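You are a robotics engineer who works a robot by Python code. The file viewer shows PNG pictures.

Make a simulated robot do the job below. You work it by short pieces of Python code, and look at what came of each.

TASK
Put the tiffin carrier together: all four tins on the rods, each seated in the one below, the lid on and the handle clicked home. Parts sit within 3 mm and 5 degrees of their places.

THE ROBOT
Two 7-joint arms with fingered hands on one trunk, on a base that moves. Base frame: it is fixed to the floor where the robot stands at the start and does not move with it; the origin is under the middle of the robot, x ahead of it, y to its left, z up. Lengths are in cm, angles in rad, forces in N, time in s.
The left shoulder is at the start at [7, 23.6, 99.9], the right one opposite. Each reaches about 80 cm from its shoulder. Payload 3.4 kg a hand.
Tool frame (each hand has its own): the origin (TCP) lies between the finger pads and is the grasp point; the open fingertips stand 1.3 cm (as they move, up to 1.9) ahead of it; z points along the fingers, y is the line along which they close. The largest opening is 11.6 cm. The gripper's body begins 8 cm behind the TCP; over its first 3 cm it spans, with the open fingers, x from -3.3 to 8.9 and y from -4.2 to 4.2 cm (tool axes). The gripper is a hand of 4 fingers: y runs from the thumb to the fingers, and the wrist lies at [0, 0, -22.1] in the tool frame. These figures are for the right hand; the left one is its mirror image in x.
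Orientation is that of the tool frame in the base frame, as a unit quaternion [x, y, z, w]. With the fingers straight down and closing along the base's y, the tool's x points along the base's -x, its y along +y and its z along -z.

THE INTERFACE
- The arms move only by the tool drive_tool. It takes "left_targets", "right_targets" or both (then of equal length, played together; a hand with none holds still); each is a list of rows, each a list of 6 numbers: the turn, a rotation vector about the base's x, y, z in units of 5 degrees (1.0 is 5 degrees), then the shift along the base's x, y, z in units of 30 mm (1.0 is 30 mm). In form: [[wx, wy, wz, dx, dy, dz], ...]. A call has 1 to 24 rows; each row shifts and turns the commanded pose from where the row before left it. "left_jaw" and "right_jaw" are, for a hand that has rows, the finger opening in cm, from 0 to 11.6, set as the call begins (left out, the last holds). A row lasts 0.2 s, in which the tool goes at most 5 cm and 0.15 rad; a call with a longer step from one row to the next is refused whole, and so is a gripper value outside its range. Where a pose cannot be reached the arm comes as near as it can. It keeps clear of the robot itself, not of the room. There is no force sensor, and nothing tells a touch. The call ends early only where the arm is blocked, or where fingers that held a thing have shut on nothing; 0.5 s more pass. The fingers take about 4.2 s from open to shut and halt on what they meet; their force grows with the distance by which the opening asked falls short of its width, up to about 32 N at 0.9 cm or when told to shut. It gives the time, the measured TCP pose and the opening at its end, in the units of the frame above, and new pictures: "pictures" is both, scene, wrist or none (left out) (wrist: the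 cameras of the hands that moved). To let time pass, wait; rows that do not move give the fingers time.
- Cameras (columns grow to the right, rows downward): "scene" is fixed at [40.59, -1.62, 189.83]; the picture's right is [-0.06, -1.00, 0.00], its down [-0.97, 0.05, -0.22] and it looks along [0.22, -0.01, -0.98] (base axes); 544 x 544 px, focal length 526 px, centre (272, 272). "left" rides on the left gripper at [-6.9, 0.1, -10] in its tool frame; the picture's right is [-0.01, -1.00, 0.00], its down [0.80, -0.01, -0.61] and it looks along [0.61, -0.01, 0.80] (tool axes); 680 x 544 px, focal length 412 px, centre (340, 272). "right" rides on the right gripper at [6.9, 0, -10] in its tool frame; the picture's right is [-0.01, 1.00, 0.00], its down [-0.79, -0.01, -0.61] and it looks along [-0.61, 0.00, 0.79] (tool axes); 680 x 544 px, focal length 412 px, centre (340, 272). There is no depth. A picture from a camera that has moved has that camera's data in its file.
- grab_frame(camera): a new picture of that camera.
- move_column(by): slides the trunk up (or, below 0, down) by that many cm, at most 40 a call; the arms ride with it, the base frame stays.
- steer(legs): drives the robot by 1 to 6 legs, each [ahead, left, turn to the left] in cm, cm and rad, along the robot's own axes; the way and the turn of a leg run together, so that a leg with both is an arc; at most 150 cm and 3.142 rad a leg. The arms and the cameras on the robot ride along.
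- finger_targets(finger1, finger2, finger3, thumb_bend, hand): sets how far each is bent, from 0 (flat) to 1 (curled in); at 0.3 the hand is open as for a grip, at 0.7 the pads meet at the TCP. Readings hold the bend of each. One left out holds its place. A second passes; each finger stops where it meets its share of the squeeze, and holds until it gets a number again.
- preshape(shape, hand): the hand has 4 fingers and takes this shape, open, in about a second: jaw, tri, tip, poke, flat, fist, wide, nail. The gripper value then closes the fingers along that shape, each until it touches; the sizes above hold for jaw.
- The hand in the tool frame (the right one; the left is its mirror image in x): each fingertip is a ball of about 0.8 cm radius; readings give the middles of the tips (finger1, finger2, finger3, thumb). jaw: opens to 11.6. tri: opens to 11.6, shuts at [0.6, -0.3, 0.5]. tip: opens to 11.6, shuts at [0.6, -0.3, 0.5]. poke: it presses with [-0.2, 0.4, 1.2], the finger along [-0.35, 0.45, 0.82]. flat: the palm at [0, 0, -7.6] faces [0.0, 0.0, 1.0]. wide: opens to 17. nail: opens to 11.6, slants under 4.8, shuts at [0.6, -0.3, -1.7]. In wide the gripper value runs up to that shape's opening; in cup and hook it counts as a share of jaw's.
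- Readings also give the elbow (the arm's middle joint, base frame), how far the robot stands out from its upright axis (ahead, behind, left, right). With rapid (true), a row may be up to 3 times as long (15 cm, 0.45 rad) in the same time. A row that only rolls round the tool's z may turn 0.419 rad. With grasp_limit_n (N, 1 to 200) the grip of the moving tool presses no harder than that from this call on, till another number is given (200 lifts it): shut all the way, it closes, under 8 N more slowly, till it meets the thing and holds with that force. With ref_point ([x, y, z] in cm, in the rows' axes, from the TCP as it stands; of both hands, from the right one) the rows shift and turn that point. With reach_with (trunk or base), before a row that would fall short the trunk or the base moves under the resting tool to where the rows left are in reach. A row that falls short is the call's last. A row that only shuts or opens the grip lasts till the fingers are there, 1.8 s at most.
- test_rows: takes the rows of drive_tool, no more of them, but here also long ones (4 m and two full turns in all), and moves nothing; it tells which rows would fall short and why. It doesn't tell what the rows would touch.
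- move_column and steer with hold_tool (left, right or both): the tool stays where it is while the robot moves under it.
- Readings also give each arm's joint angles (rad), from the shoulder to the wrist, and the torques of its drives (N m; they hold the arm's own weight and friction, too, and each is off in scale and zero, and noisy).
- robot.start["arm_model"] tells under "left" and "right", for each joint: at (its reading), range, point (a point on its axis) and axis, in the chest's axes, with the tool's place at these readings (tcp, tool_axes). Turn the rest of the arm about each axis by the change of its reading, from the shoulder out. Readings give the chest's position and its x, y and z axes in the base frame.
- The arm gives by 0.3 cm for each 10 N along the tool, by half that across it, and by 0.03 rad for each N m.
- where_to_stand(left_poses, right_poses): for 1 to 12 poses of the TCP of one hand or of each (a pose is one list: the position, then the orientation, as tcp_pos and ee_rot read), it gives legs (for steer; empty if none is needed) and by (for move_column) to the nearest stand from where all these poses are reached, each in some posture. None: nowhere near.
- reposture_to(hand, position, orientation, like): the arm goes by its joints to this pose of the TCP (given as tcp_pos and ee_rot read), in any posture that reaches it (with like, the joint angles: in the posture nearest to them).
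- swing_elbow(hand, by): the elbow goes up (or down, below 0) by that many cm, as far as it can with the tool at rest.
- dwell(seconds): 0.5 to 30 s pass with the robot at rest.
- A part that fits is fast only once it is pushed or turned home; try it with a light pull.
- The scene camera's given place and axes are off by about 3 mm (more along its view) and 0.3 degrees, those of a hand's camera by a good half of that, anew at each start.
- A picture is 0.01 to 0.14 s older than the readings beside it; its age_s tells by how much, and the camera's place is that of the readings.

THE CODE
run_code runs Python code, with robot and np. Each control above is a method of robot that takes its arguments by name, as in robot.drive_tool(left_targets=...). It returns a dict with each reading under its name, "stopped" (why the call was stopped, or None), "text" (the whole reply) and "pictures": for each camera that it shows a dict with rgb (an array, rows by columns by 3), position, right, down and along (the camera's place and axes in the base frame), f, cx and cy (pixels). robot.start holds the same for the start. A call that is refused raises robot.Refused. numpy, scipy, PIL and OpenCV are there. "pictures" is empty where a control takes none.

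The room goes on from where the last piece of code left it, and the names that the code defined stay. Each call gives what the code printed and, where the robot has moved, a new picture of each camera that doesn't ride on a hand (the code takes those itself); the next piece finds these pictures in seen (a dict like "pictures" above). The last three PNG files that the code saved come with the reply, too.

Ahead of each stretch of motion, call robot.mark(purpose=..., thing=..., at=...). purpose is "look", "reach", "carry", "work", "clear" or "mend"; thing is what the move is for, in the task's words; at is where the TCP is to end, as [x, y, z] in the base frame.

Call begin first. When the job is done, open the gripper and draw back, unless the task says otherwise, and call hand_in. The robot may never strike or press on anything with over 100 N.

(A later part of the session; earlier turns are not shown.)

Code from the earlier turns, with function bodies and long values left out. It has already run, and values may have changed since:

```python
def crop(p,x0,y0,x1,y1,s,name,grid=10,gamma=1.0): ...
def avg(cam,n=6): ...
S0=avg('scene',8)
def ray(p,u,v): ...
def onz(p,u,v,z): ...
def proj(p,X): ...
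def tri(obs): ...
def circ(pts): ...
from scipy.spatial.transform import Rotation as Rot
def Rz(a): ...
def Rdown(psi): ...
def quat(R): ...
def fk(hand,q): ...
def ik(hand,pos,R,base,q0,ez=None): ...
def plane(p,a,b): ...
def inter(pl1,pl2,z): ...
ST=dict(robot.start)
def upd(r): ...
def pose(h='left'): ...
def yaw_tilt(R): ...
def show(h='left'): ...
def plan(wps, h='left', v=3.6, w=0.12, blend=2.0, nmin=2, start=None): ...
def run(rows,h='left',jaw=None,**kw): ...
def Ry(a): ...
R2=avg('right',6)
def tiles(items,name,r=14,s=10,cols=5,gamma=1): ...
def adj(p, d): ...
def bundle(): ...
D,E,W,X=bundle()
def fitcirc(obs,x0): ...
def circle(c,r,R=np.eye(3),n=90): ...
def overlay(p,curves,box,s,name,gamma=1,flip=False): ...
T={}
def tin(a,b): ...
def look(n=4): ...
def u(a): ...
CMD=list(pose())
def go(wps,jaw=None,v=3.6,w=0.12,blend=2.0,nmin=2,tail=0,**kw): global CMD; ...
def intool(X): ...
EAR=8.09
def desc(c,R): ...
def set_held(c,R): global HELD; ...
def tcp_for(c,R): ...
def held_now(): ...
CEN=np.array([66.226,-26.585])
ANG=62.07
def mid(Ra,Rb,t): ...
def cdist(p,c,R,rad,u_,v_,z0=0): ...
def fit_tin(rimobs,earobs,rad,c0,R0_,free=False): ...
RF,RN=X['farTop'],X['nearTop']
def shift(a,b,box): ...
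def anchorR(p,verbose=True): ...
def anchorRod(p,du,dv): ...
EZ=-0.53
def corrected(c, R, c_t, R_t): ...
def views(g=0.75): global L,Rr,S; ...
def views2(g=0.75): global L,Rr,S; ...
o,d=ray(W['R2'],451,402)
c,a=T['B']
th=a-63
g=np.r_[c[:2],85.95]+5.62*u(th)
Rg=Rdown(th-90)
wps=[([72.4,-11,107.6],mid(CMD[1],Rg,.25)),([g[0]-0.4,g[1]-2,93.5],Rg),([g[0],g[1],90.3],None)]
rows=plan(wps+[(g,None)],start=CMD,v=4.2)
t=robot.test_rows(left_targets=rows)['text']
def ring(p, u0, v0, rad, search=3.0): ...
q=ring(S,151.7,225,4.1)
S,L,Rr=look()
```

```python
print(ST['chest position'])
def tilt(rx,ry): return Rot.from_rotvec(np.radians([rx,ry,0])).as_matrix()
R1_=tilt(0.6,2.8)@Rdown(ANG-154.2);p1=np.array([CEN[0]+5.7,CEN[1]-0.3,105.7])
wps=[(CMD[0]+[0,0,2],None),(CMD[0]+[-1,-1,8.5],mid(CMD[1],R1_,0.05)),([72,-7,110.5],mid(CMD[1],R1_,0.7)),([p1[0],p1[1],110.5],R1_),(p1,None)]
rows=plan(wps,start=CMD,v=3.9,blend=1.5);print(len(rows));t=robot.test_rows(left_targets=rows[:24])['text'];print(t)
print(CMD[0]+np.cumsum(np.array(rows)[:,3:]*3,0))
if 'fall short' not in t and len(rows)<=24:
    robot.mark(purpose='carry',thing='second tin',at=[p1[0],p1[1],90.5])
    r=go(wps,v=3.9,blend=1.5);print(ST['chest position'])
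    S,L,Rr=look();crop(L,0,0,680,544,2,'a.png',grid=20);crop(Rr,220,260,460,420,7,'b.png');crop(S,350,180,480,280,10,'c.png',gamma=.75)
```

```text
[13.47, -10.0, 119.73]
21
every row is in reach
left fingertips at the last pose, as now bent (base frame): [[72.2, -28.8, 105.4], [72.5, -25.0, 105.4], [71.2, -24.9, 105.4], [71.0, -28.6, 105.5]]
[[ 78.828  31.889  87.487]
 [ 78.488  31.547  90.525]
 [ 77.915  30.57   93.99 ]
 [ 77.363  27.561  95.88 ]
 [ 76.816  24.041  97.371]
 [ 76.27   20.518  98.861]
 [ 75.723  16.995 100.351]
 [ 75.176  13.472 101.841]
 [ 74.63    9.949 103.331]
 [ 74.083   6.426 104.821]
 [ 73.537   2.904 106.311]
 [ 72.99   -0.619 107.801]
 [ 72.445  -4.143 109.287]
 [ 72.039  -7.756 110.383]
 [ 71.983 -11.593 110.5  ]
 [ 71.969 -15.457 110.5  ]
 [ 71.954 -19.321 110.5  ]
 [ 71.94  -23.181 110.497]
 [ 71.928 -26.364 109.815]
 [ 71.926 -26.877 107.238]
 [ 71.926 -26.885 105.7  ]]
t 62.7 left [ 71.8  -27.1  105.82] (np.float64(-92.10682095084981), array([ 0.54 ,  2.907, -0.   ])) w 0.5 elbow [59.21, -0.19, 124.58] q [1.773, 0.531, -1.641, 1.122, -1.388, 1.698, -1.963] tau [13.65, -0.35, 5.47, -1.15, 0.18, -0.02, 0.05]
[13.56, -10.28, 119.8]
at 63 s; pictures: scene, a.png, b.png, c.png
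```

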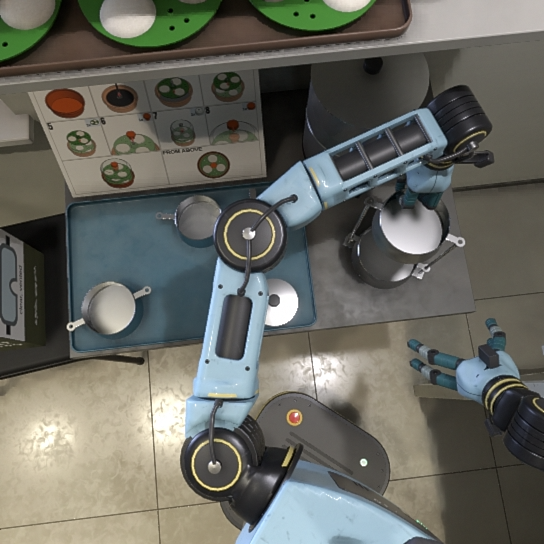

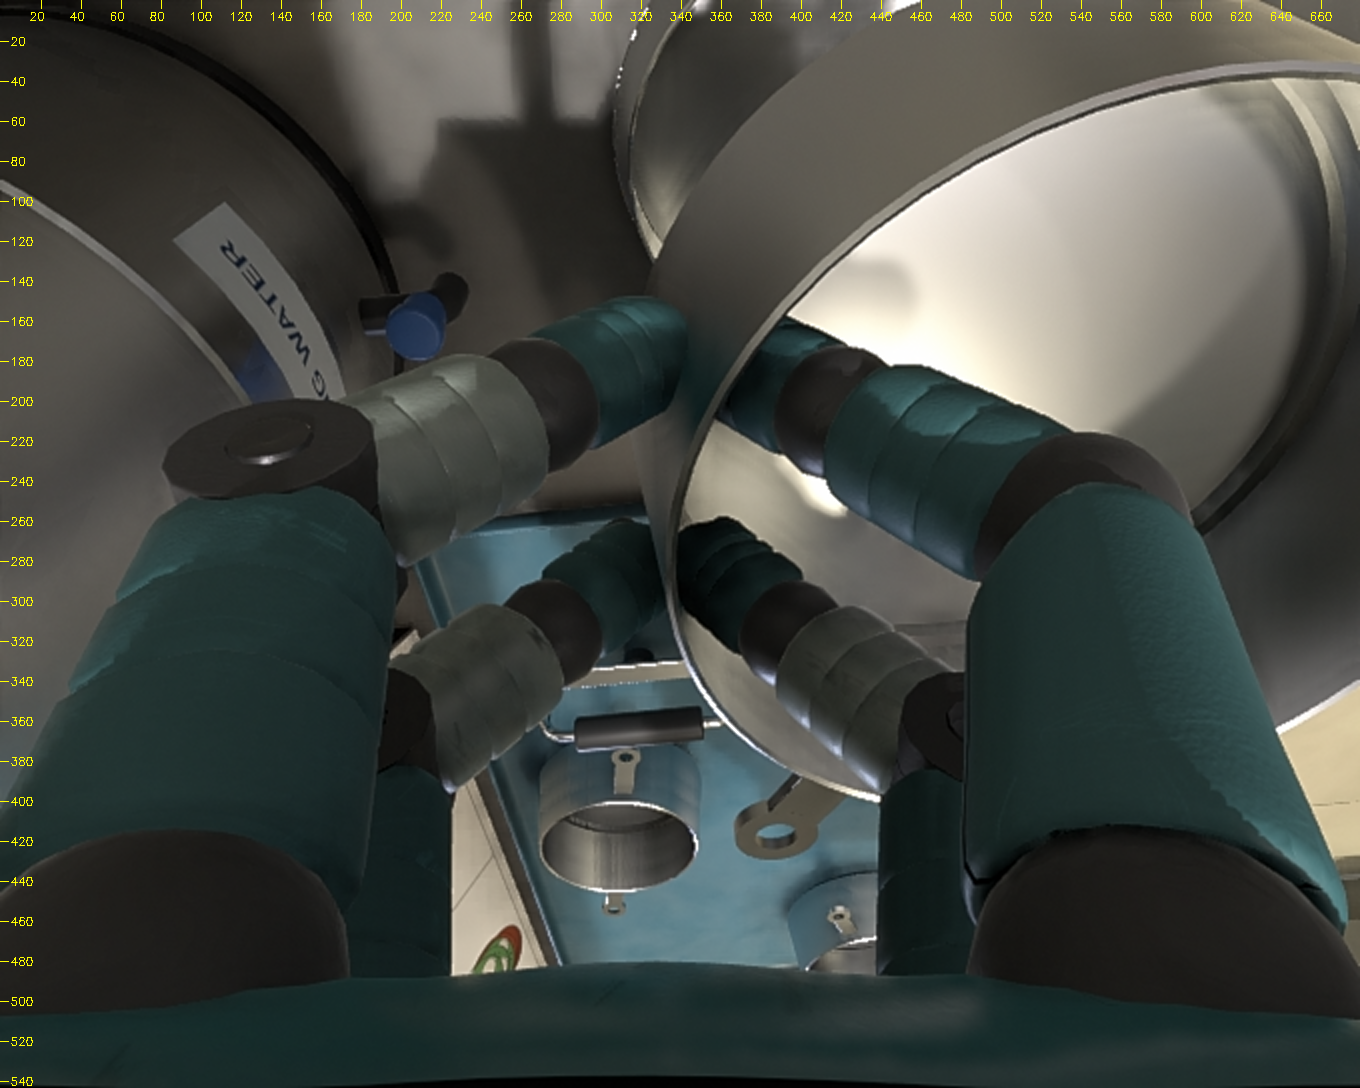

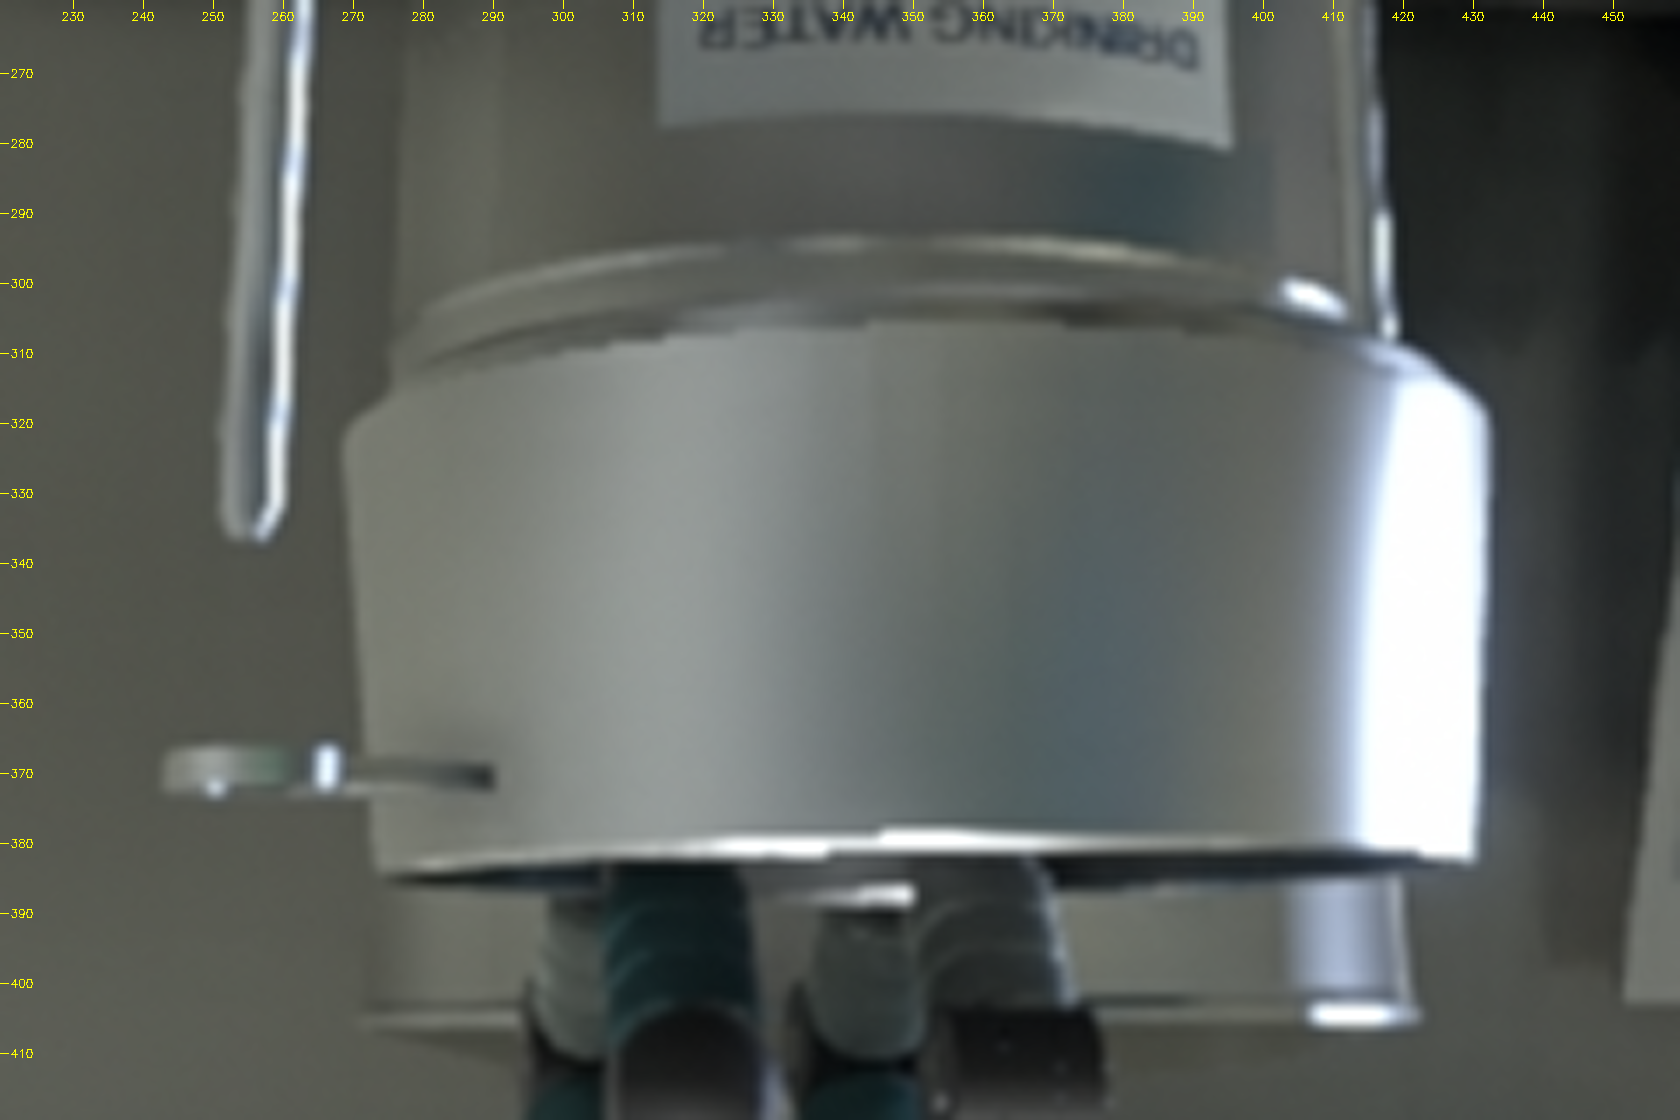

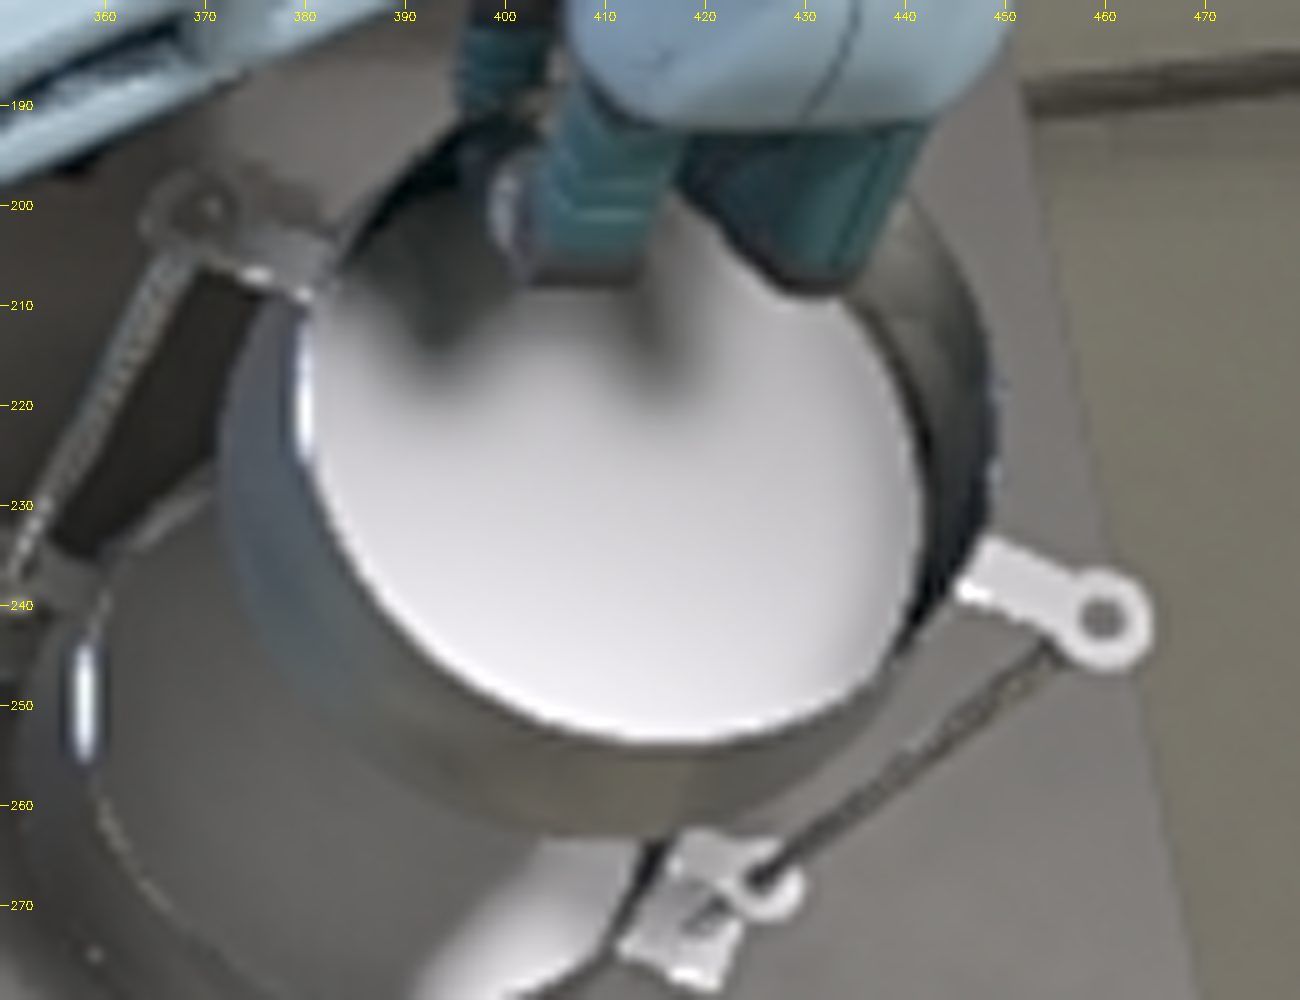

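```python
du,e_=shift(R2,Rr,(245,310,262,345));print(du,e_);Ra=anchorRod(Rr,*du)
rimR=[(Ra,*q) for q in [(273,385),(430.5,382),(350,377.8),(400,378.6),(300,381),(340,389),(390,386.3)]]
rimS=[(S,449.8,222),(S,379.1,219),(S,416,254.4)]
eo=[(S,1,368.6,201.4),(S,-1,459.8,241.4),(Ra,-1,255.4,372)]
c,R,res=fit_tin(rimR+rimS,eo,5.84,np.r_[CEN,107.2],Rz(62),free=True);print(desc(c,R),res.round(1),c+R@[EAR,0,EZ]-RF,c+R@[-EAR,0,EZ]-RN)
c2,R2_,res=fit_tin(rimR+rimS,eo[1:],5.84,np.r_[CEN,107.2],Rz(62),free=True);print(desc(c2,R2_),res.round(1),c2+R2_@[EAR,0,EZ]-RF,c2+R2_@[-EAR,0,EZ]-RN)
rimL=[(L,*q) for q in [(332.5,285),(350,211),(400,143.5),(480,76),(560,42),(650,29.5),(360,361.5),(400,388.5),(435,399.5),(642,365),(678,342)]]
c2,R2_,res=fit_tin(rimL,[(L,1,387.6,417.8)],5.8,np.r_[CEN,107.2],Rz(62));print(desc(c2,R2_),res.round(1),c2+R2_@[EAR,0,EZ]-RF,c2+R2_@[-EAR,0,EZ]-RN)
S=adj(avg('scene',12),D['S']);Sb=dict(S);Sb['rgb']=(S['rgb']-30)*2.8
tiles([(Sb,368.6,201.4),(S,459.8,241.4),(L,387.6,417.8),(Rr,255.4,372)],'b.png',cols=4,r=20,s=10)
```

```text
[ 0.832 -0.06 ] 0.1576776224778771
rad,ez 5.790385281351199 -0.5649984162406317
(array([ 66.146, -26.457, 107.312]), np.float64(61.4), array([-0.743, -0.685,  0.003])) [ 0.9  0.2  0.7 -0.5 -0.3  0.9 -0.8 -1.4  0.4 -0.3 -0.1 -0.1  0.2 -0.3  0.6 -0.1 -0.1 -0.1 -0.1 -0.2 -0.1] [0.01  0.078 2.234] [-0.157  0.163  2.331]
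rad,ez 5.794447490120609 -0.5595204183673071
(array([ 66.158, -26.46 , 107.312]), np.float64(61.31), array([-0.723, -0.696,  0.003])) [ 0.8  0.2  0.6 -0.5 -0.3  0.9 -0.8 -1.5  0.3 -0.2  0.1 -0.3  0.7 -0.1 -0.1 -0.1 -0.1 -0.2 -0.1] [0.034 0.069 2.237] [-0.157  0.168  2.327]
(array([ 66.269, -26.769, 107.503]), np.float64(61.08), array([-0.724, -0.29 ,  0.003])) [-0.5 -0.  -0.7  0.9  0.5 -0.5  0.9  0.2 -0.3  0.6 -0.4 -0.1  0.3 -0.1 -0.1 -0.2  0.1 -0.1] [ 0.169 -0.256  2.4  ] [-0.078 -0.126  2.545]
at 63 s; pictures: b.png
```

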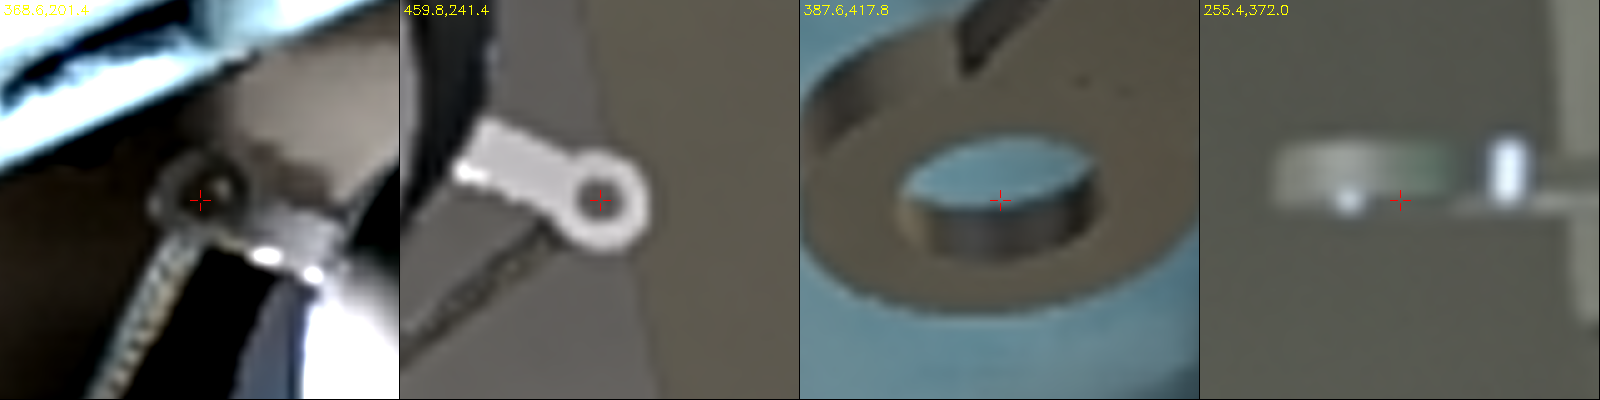

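```python
c=np.array([66.155,-26.46,107.31]);R=tilt(-0.72,-0.6)@Rz(61.3)
p1,R1_=corrected(c,R,[CEN[0],CEN[1]-0.06,105.8],Rz(ANG));print(p1,yaw_tilt(R1_))
r=go([(p1,R1_)],v=0.8,nmin=4)
views()
```

```text
[ 71.989 -26.975 104.123] (np.float64(-91.34554301691985), array([1.274, 3.418, 0.   ]))
t 64.3 left [ 71.81 -26.9  104.17] (np.float64(-91.54077028546962), array([1.425, 3.467, 0.   ])) w 0.47 elbow [59.06, -0.25, 124.42] q [1.763, 0.52, -1.689, 1.108, -1.365, 1.669, -1.969] tau [14.18, 0.03, 5.21, -0.76, 0.31, 0.02, 0.09]
at 64 s; pictures: scene, a.png, b.png, c.png
```

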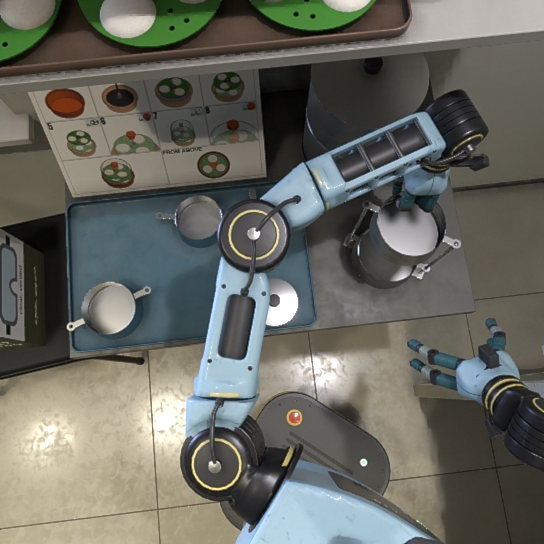

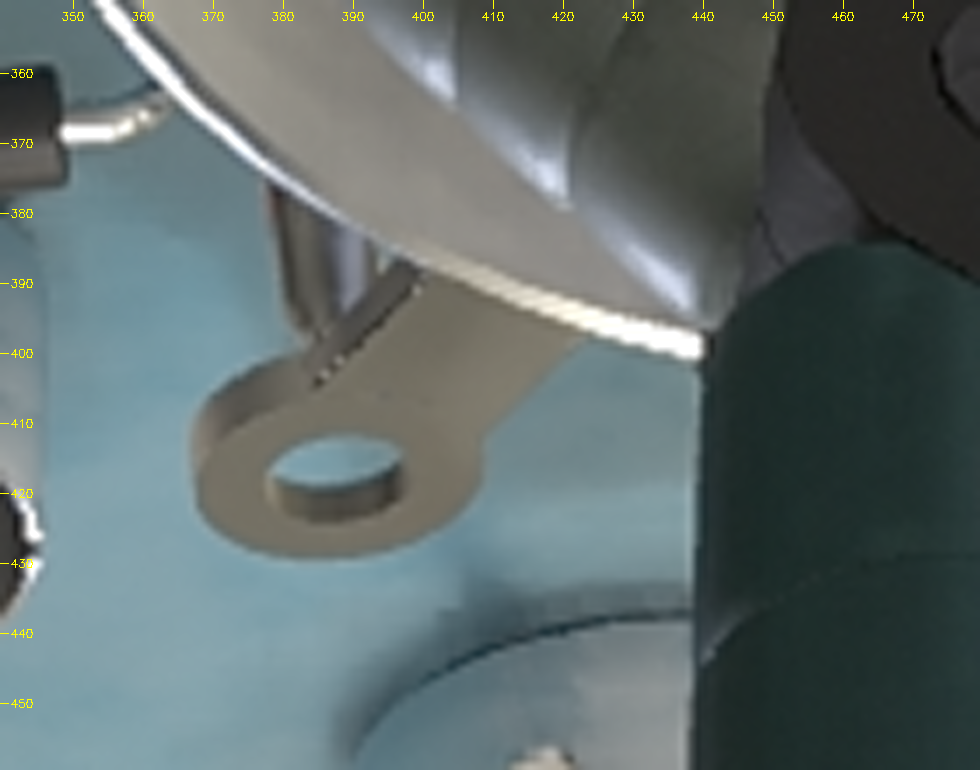

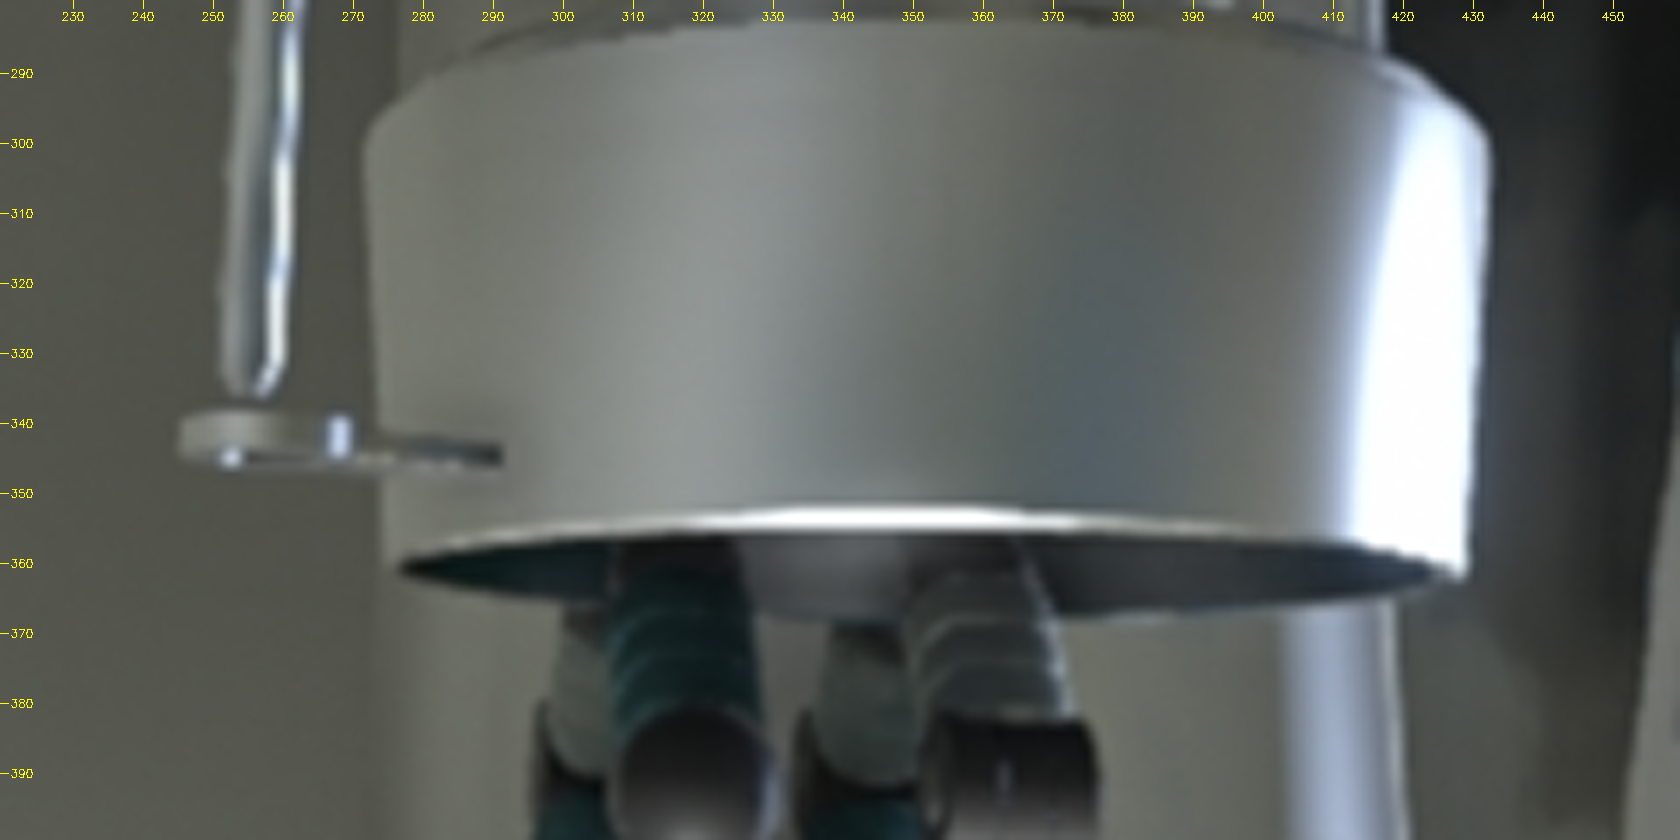

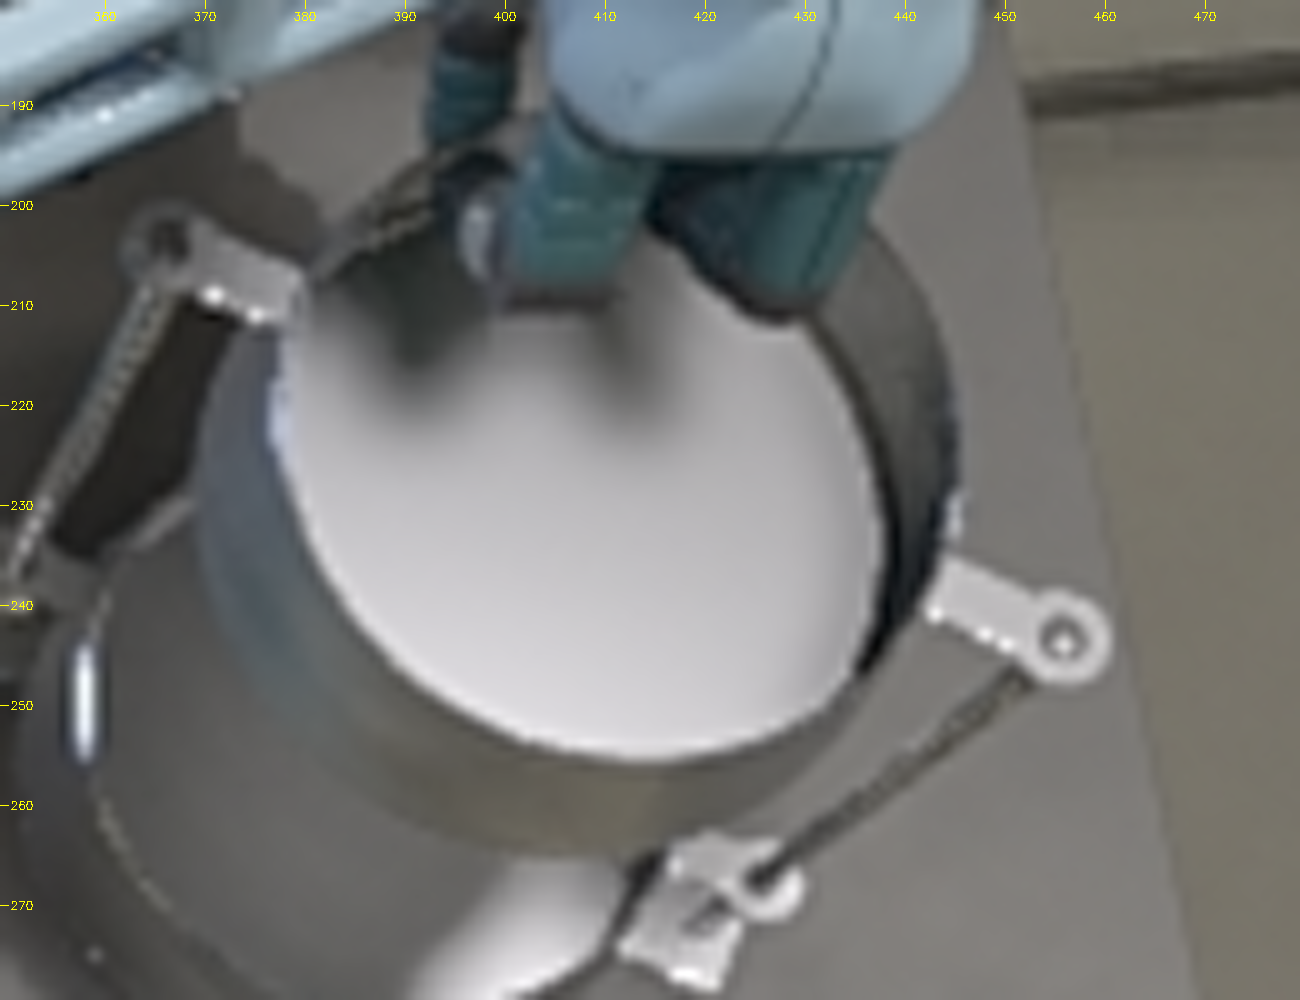

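```python
Ra=anchorRod(Rr,*shift(R2,Rr,(245,310,262,336))[0])
en,_=tri([(S,455.7,243.2),(Ra,257.6,344.6)]);ef=onz(S,366.5,204.3,105.25);print(en-RN,ef-RF)
p1=CMD[0]+[-0.03,-0.16,0]
r=go([(p1+[0,0,-0.06],Rz(0.3)@CMD[1]),(p1+[0,0,-2.2],None)],v=0.45,blend=0.05)
views()
```

```text
[0.014 0.203 0.564] [0.023 0.164 0.747]
t 66.1 left [ 71.81 -27.1  101.99] (np.float64(-91.13453281971587), array([1.492, 3.388, 0.   ])) w 0.47 elbow [59.15, 0.09, 123.34] q [1.731, 0.527, -1.702, 1.127, -1.381, 1.627, -1.95] tau [13.58, -0.47, 5.67, -0.92, 0.25, -0.01, 0.17]
at 66 s; pictures: scene, a.png, b.png, c.png
```

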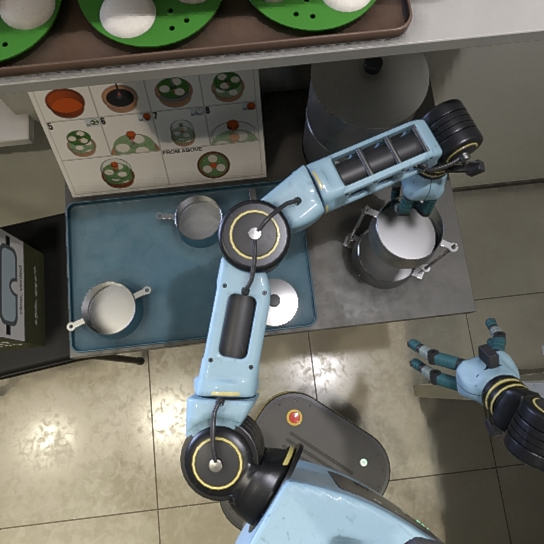

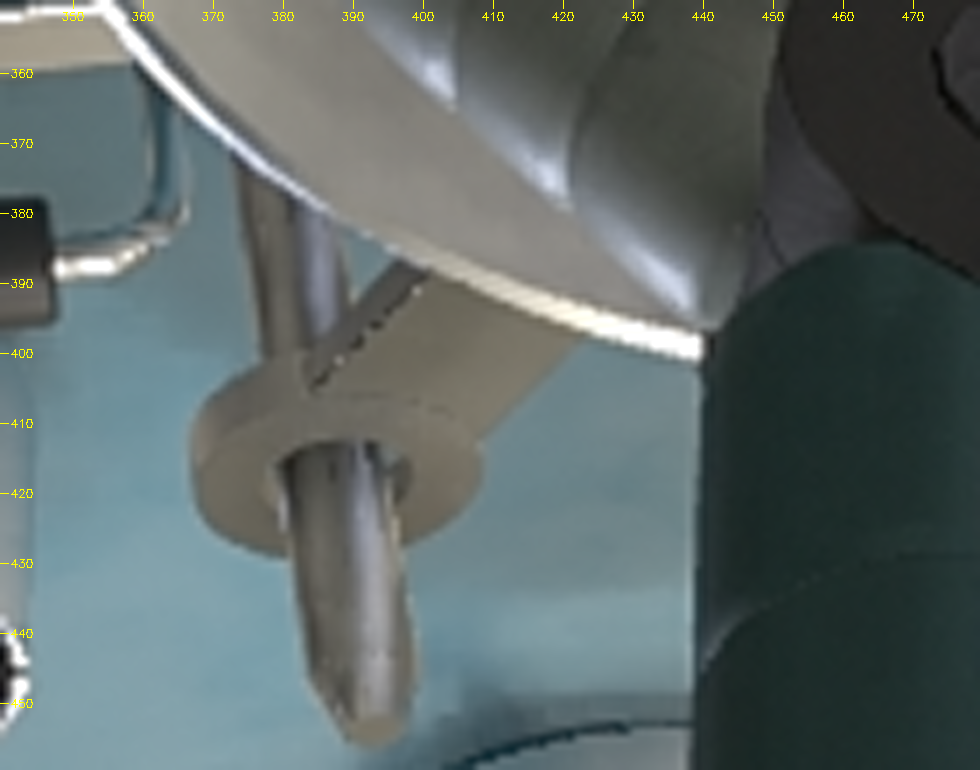

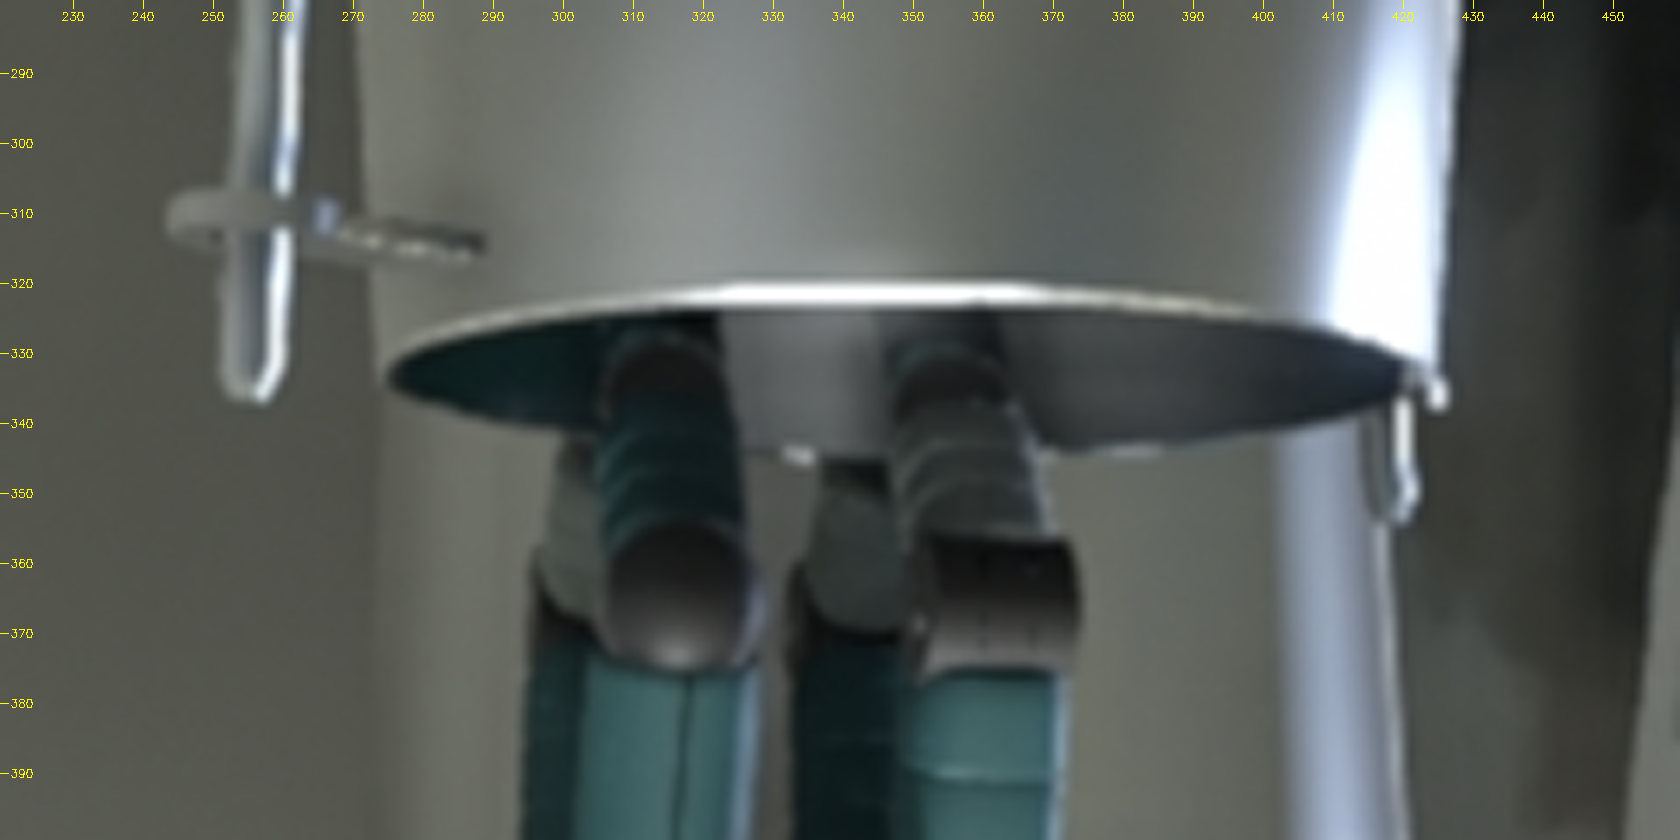

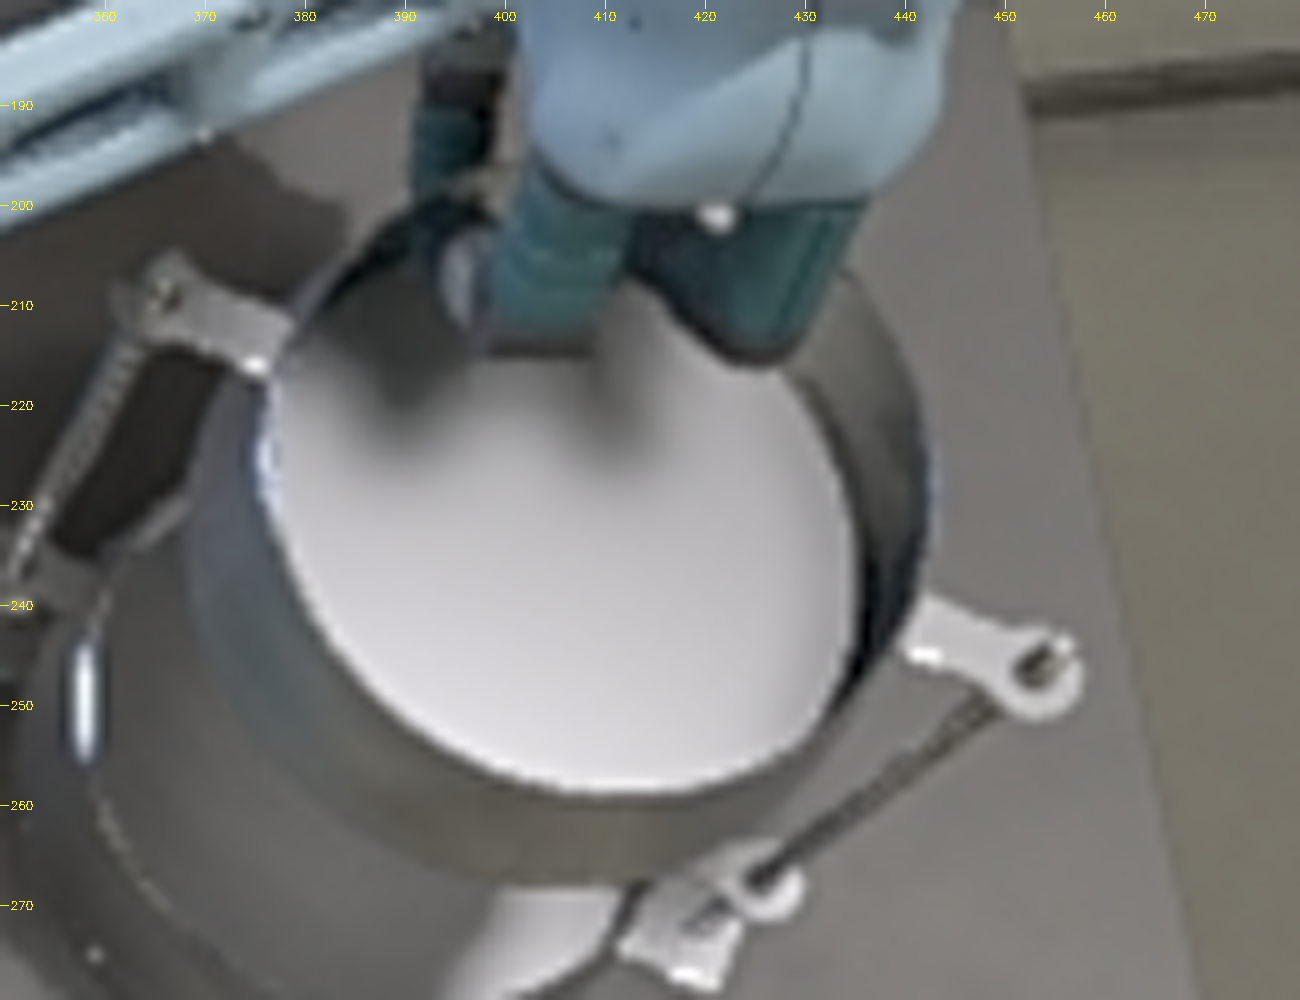

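```python
def slide(z,v=1.3):
    global CMD
    dz=CMD[0][2]-z;end=[0.8,0.5,0.35,0.25,0.15];first=[0.5,0.9];rest=dz-sum(end)-sum(first)
    if rest>0.5:
        n=int(np.ceil(rest/v));steps=first+[rest/n]*n+end
    else:
        steps=np.array([0.4,0.7]+end);steps=list(steps*dz/steps.sum())
    r=run([[0,0,0,0,0,-s_/3] for s_ in steps])
    CMD=list(pose()) if r['stopped'] else [np.r_[CMD[0][:2],z],CMD[1]]
CMD_B=[CMD[0].copy(),CMD[1].copy()]
slide(90.15);views2()
```

```text
t 69.4 left [ 71.85 -27.11  90.35] (np.float64(-91.05424503733906), array([1.166, 3.394, 0.   ])) w 0.48 elbow [59.53, -0.81, 118.43] q [1.529, 0.506, -1.751, 1.093, -1.464, 1.415, -1.969] tau [11.59, 0.21, 4.1, 0.37, 0.33, 0.05, 0.12]
at 69 s; pictures: scene, a.png, b.png, c.png
```

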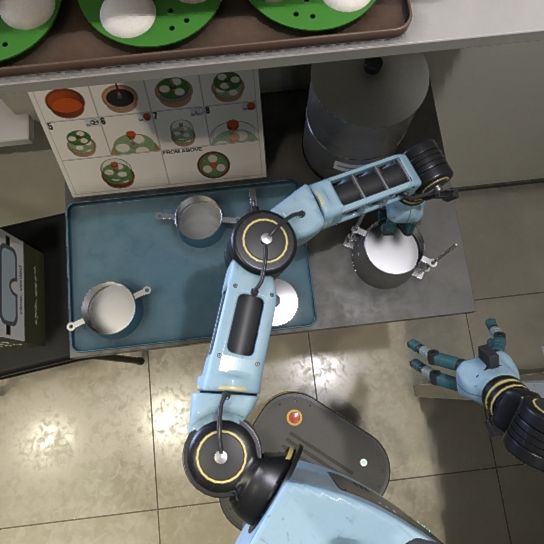

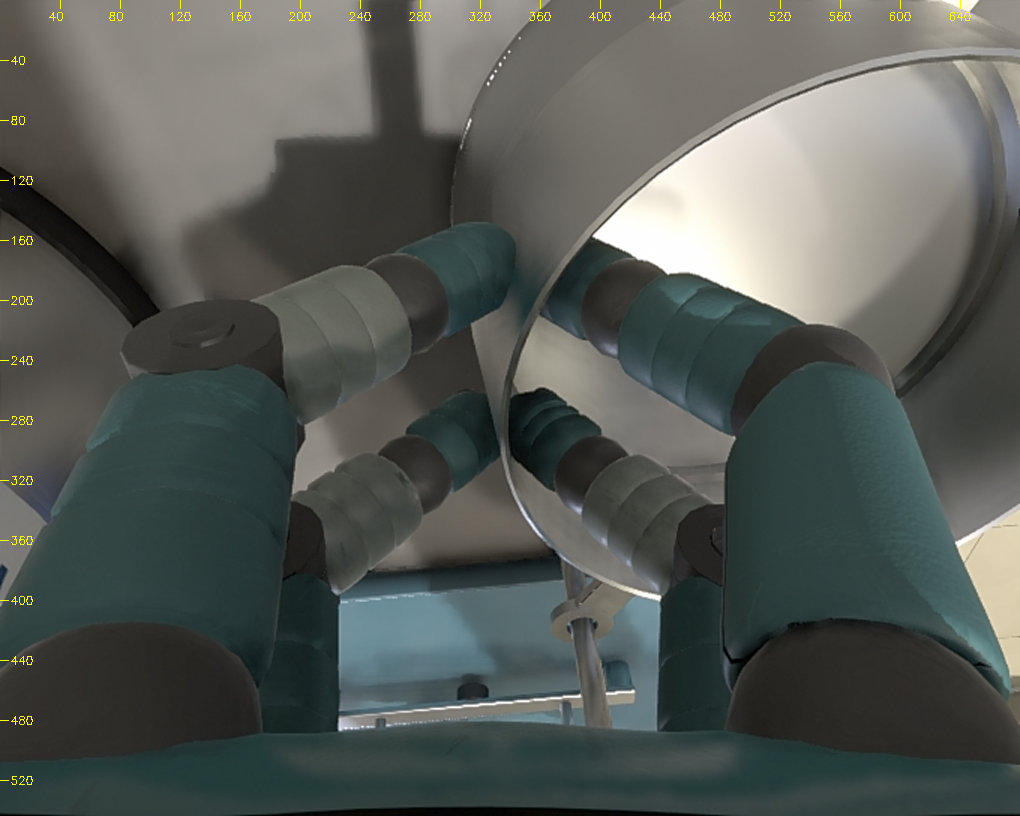

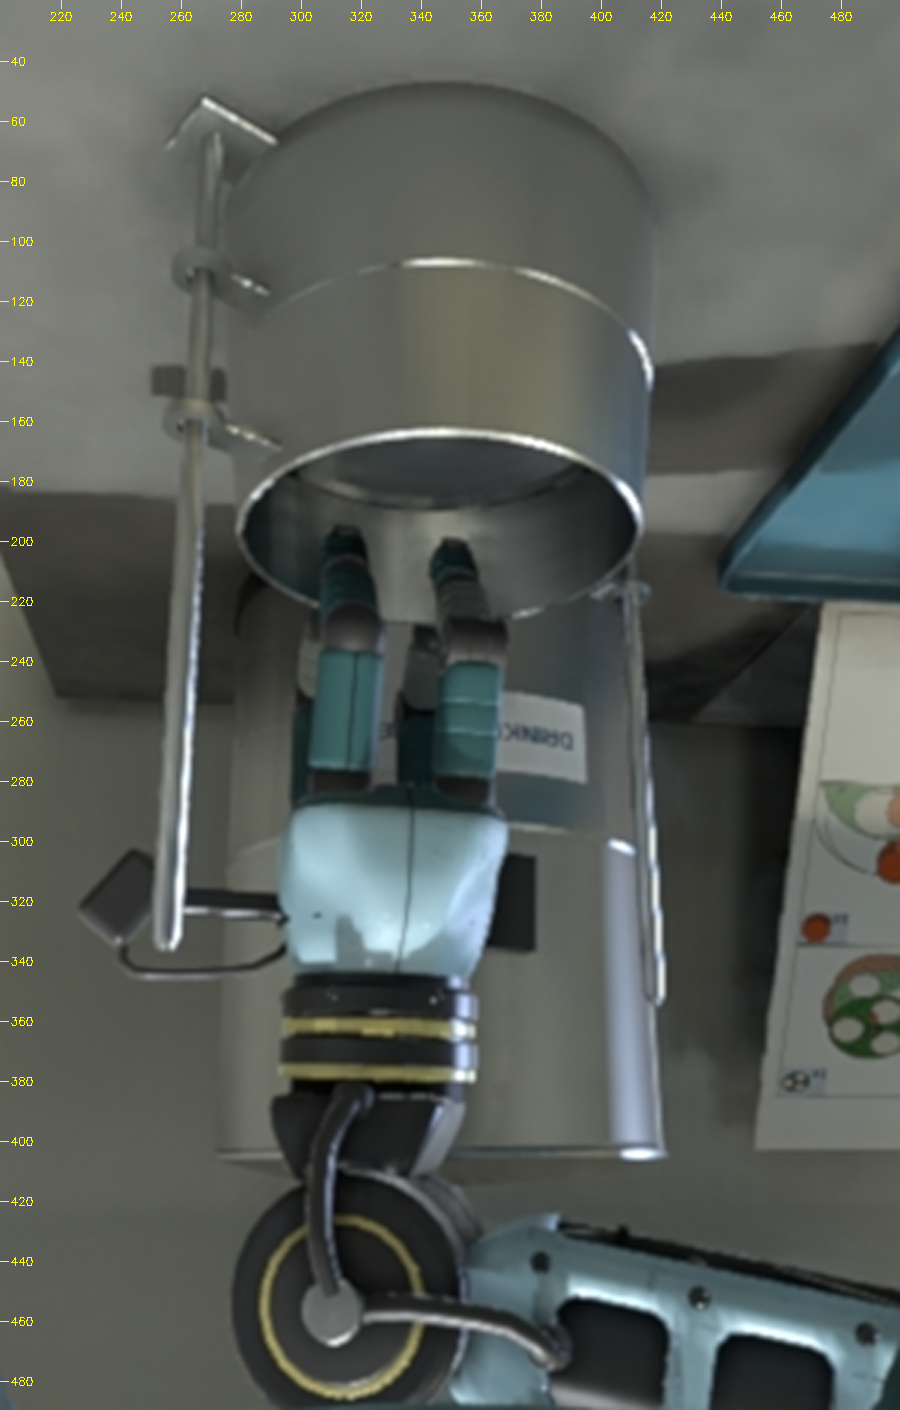

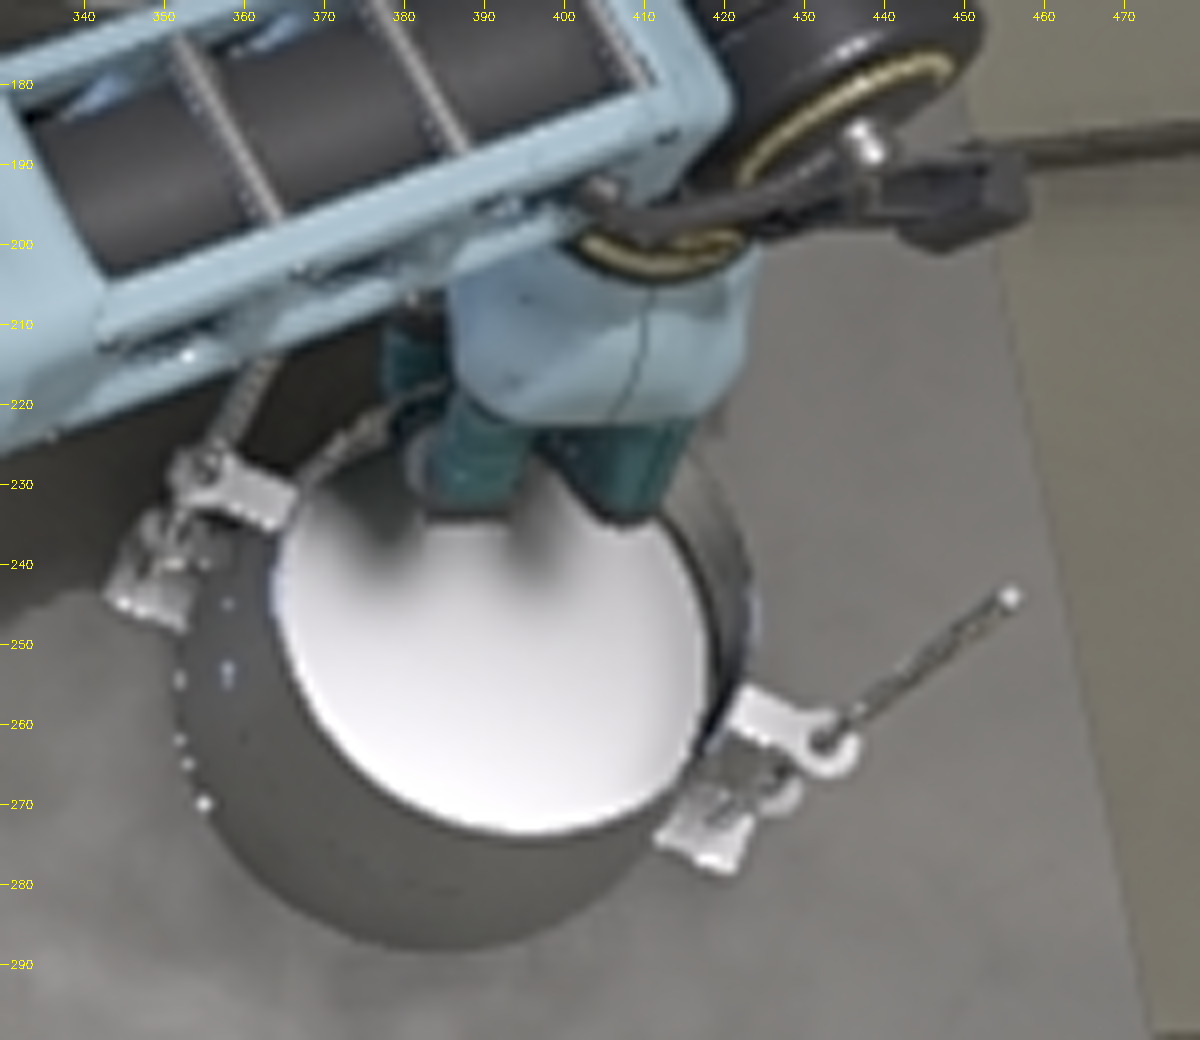

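```python
robot.mark(purpose='clear',thing='second tin',at=[CMD[0][0],CMD[0][1],107.6])
r=run([[0]*6],jaw=3.6)
r=go([([CMD[0][0],CMD[0][1],107.6],None)],v=3.8)
S,L,Rr=look();crop(Rr,200,20,500,370,4,'b.png',grid=20);RB=Rr
print(ring(S,146.4,289.7,4.2),ring(S,70.5,326,4.2))
c,a=T['C'];th=a-65;g=np.r_[c[:2],85.95]+5.1*u(th);print(g,th-90)
Rg=Rdown(th-90)
wps=[([69.5,-11,107.4],mid(CMD[1],Rg,.25)),([g[0]+0.4,g[1]-2,93.5],Rg),([g[0],g[1],90.3],None)]
rows=plan(wps+[(g,None)],start=CMD,v=4.2);print(len(rows));t=robot.test_rows(left_targets=rows)['text'];print(t)
if 'fall short' not in t:
    robot.mark(purpose='reach',thing='third tin',at=g.tolist())
    r=go(wps,v=4.2)
    S,L,Rr=look();overlay(L,[circle([*c[:2],87.42],5.3)],(0,0,680,544),2,'a.png')
```

```text
t 70.6 left [ 71.92 -27.11  90.26] (np.float64(-91.05424503733906), array([1.492, 3.553, 0.   ])) w 3.71 elbow [59.35, -0.87, 118.03] q [1.527, 0.501, -1.751, 1.082, -1.461, 1.419, -1.972] tau [13.42, -0.37, 5.08, -1.08, 0.09, 0.07, 0.05]
t 72.5 left [ 71.77 -27.06 107.8 ] (np.float64(-91.05424503733906), array([1.412, 3.635, 0.   ])) w 3.7 elbow [58.8, -0.66, 125.7] q [1.799, 0.496, -1.634, 1.059, -1.37, 1.752, -1.969] tau [14.04, -0.93, 4.72, -1.02, 0.15, 0.12, 0.01]
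(np.float64(146.4), np.float64(289.8), np.float64(127.8)) (np.float64(70.4), np.float64(326.1), np.float64(252.8))
[61.324 33.446 85.95 ] -41.7433664261747
19
every row is in reach
left fingertips at the last pose, as now bent (base frame): [[64.4, 34.2, 85.6], [61.6, 36.7, 85.5], [58.1, 32.8, 85.6], [60.9, 30.3, 85.6]]
t 77.2 left [61.36 33.65 90.47] (np.float64(-41.72932237562448), array([ 0.082,  0.214, -0.   ])) w 3.7 elbow [30.89, 32.38, 114.93] q [1.827, 2.372, -1.84, 1.77, -1.77, 1.524, -2.253] tau [-2.8, -3.34, 5.72, 1.18, 0.04, 0.07, 0.1]
at 77 s; pictures: scene, b.png, a.png
```

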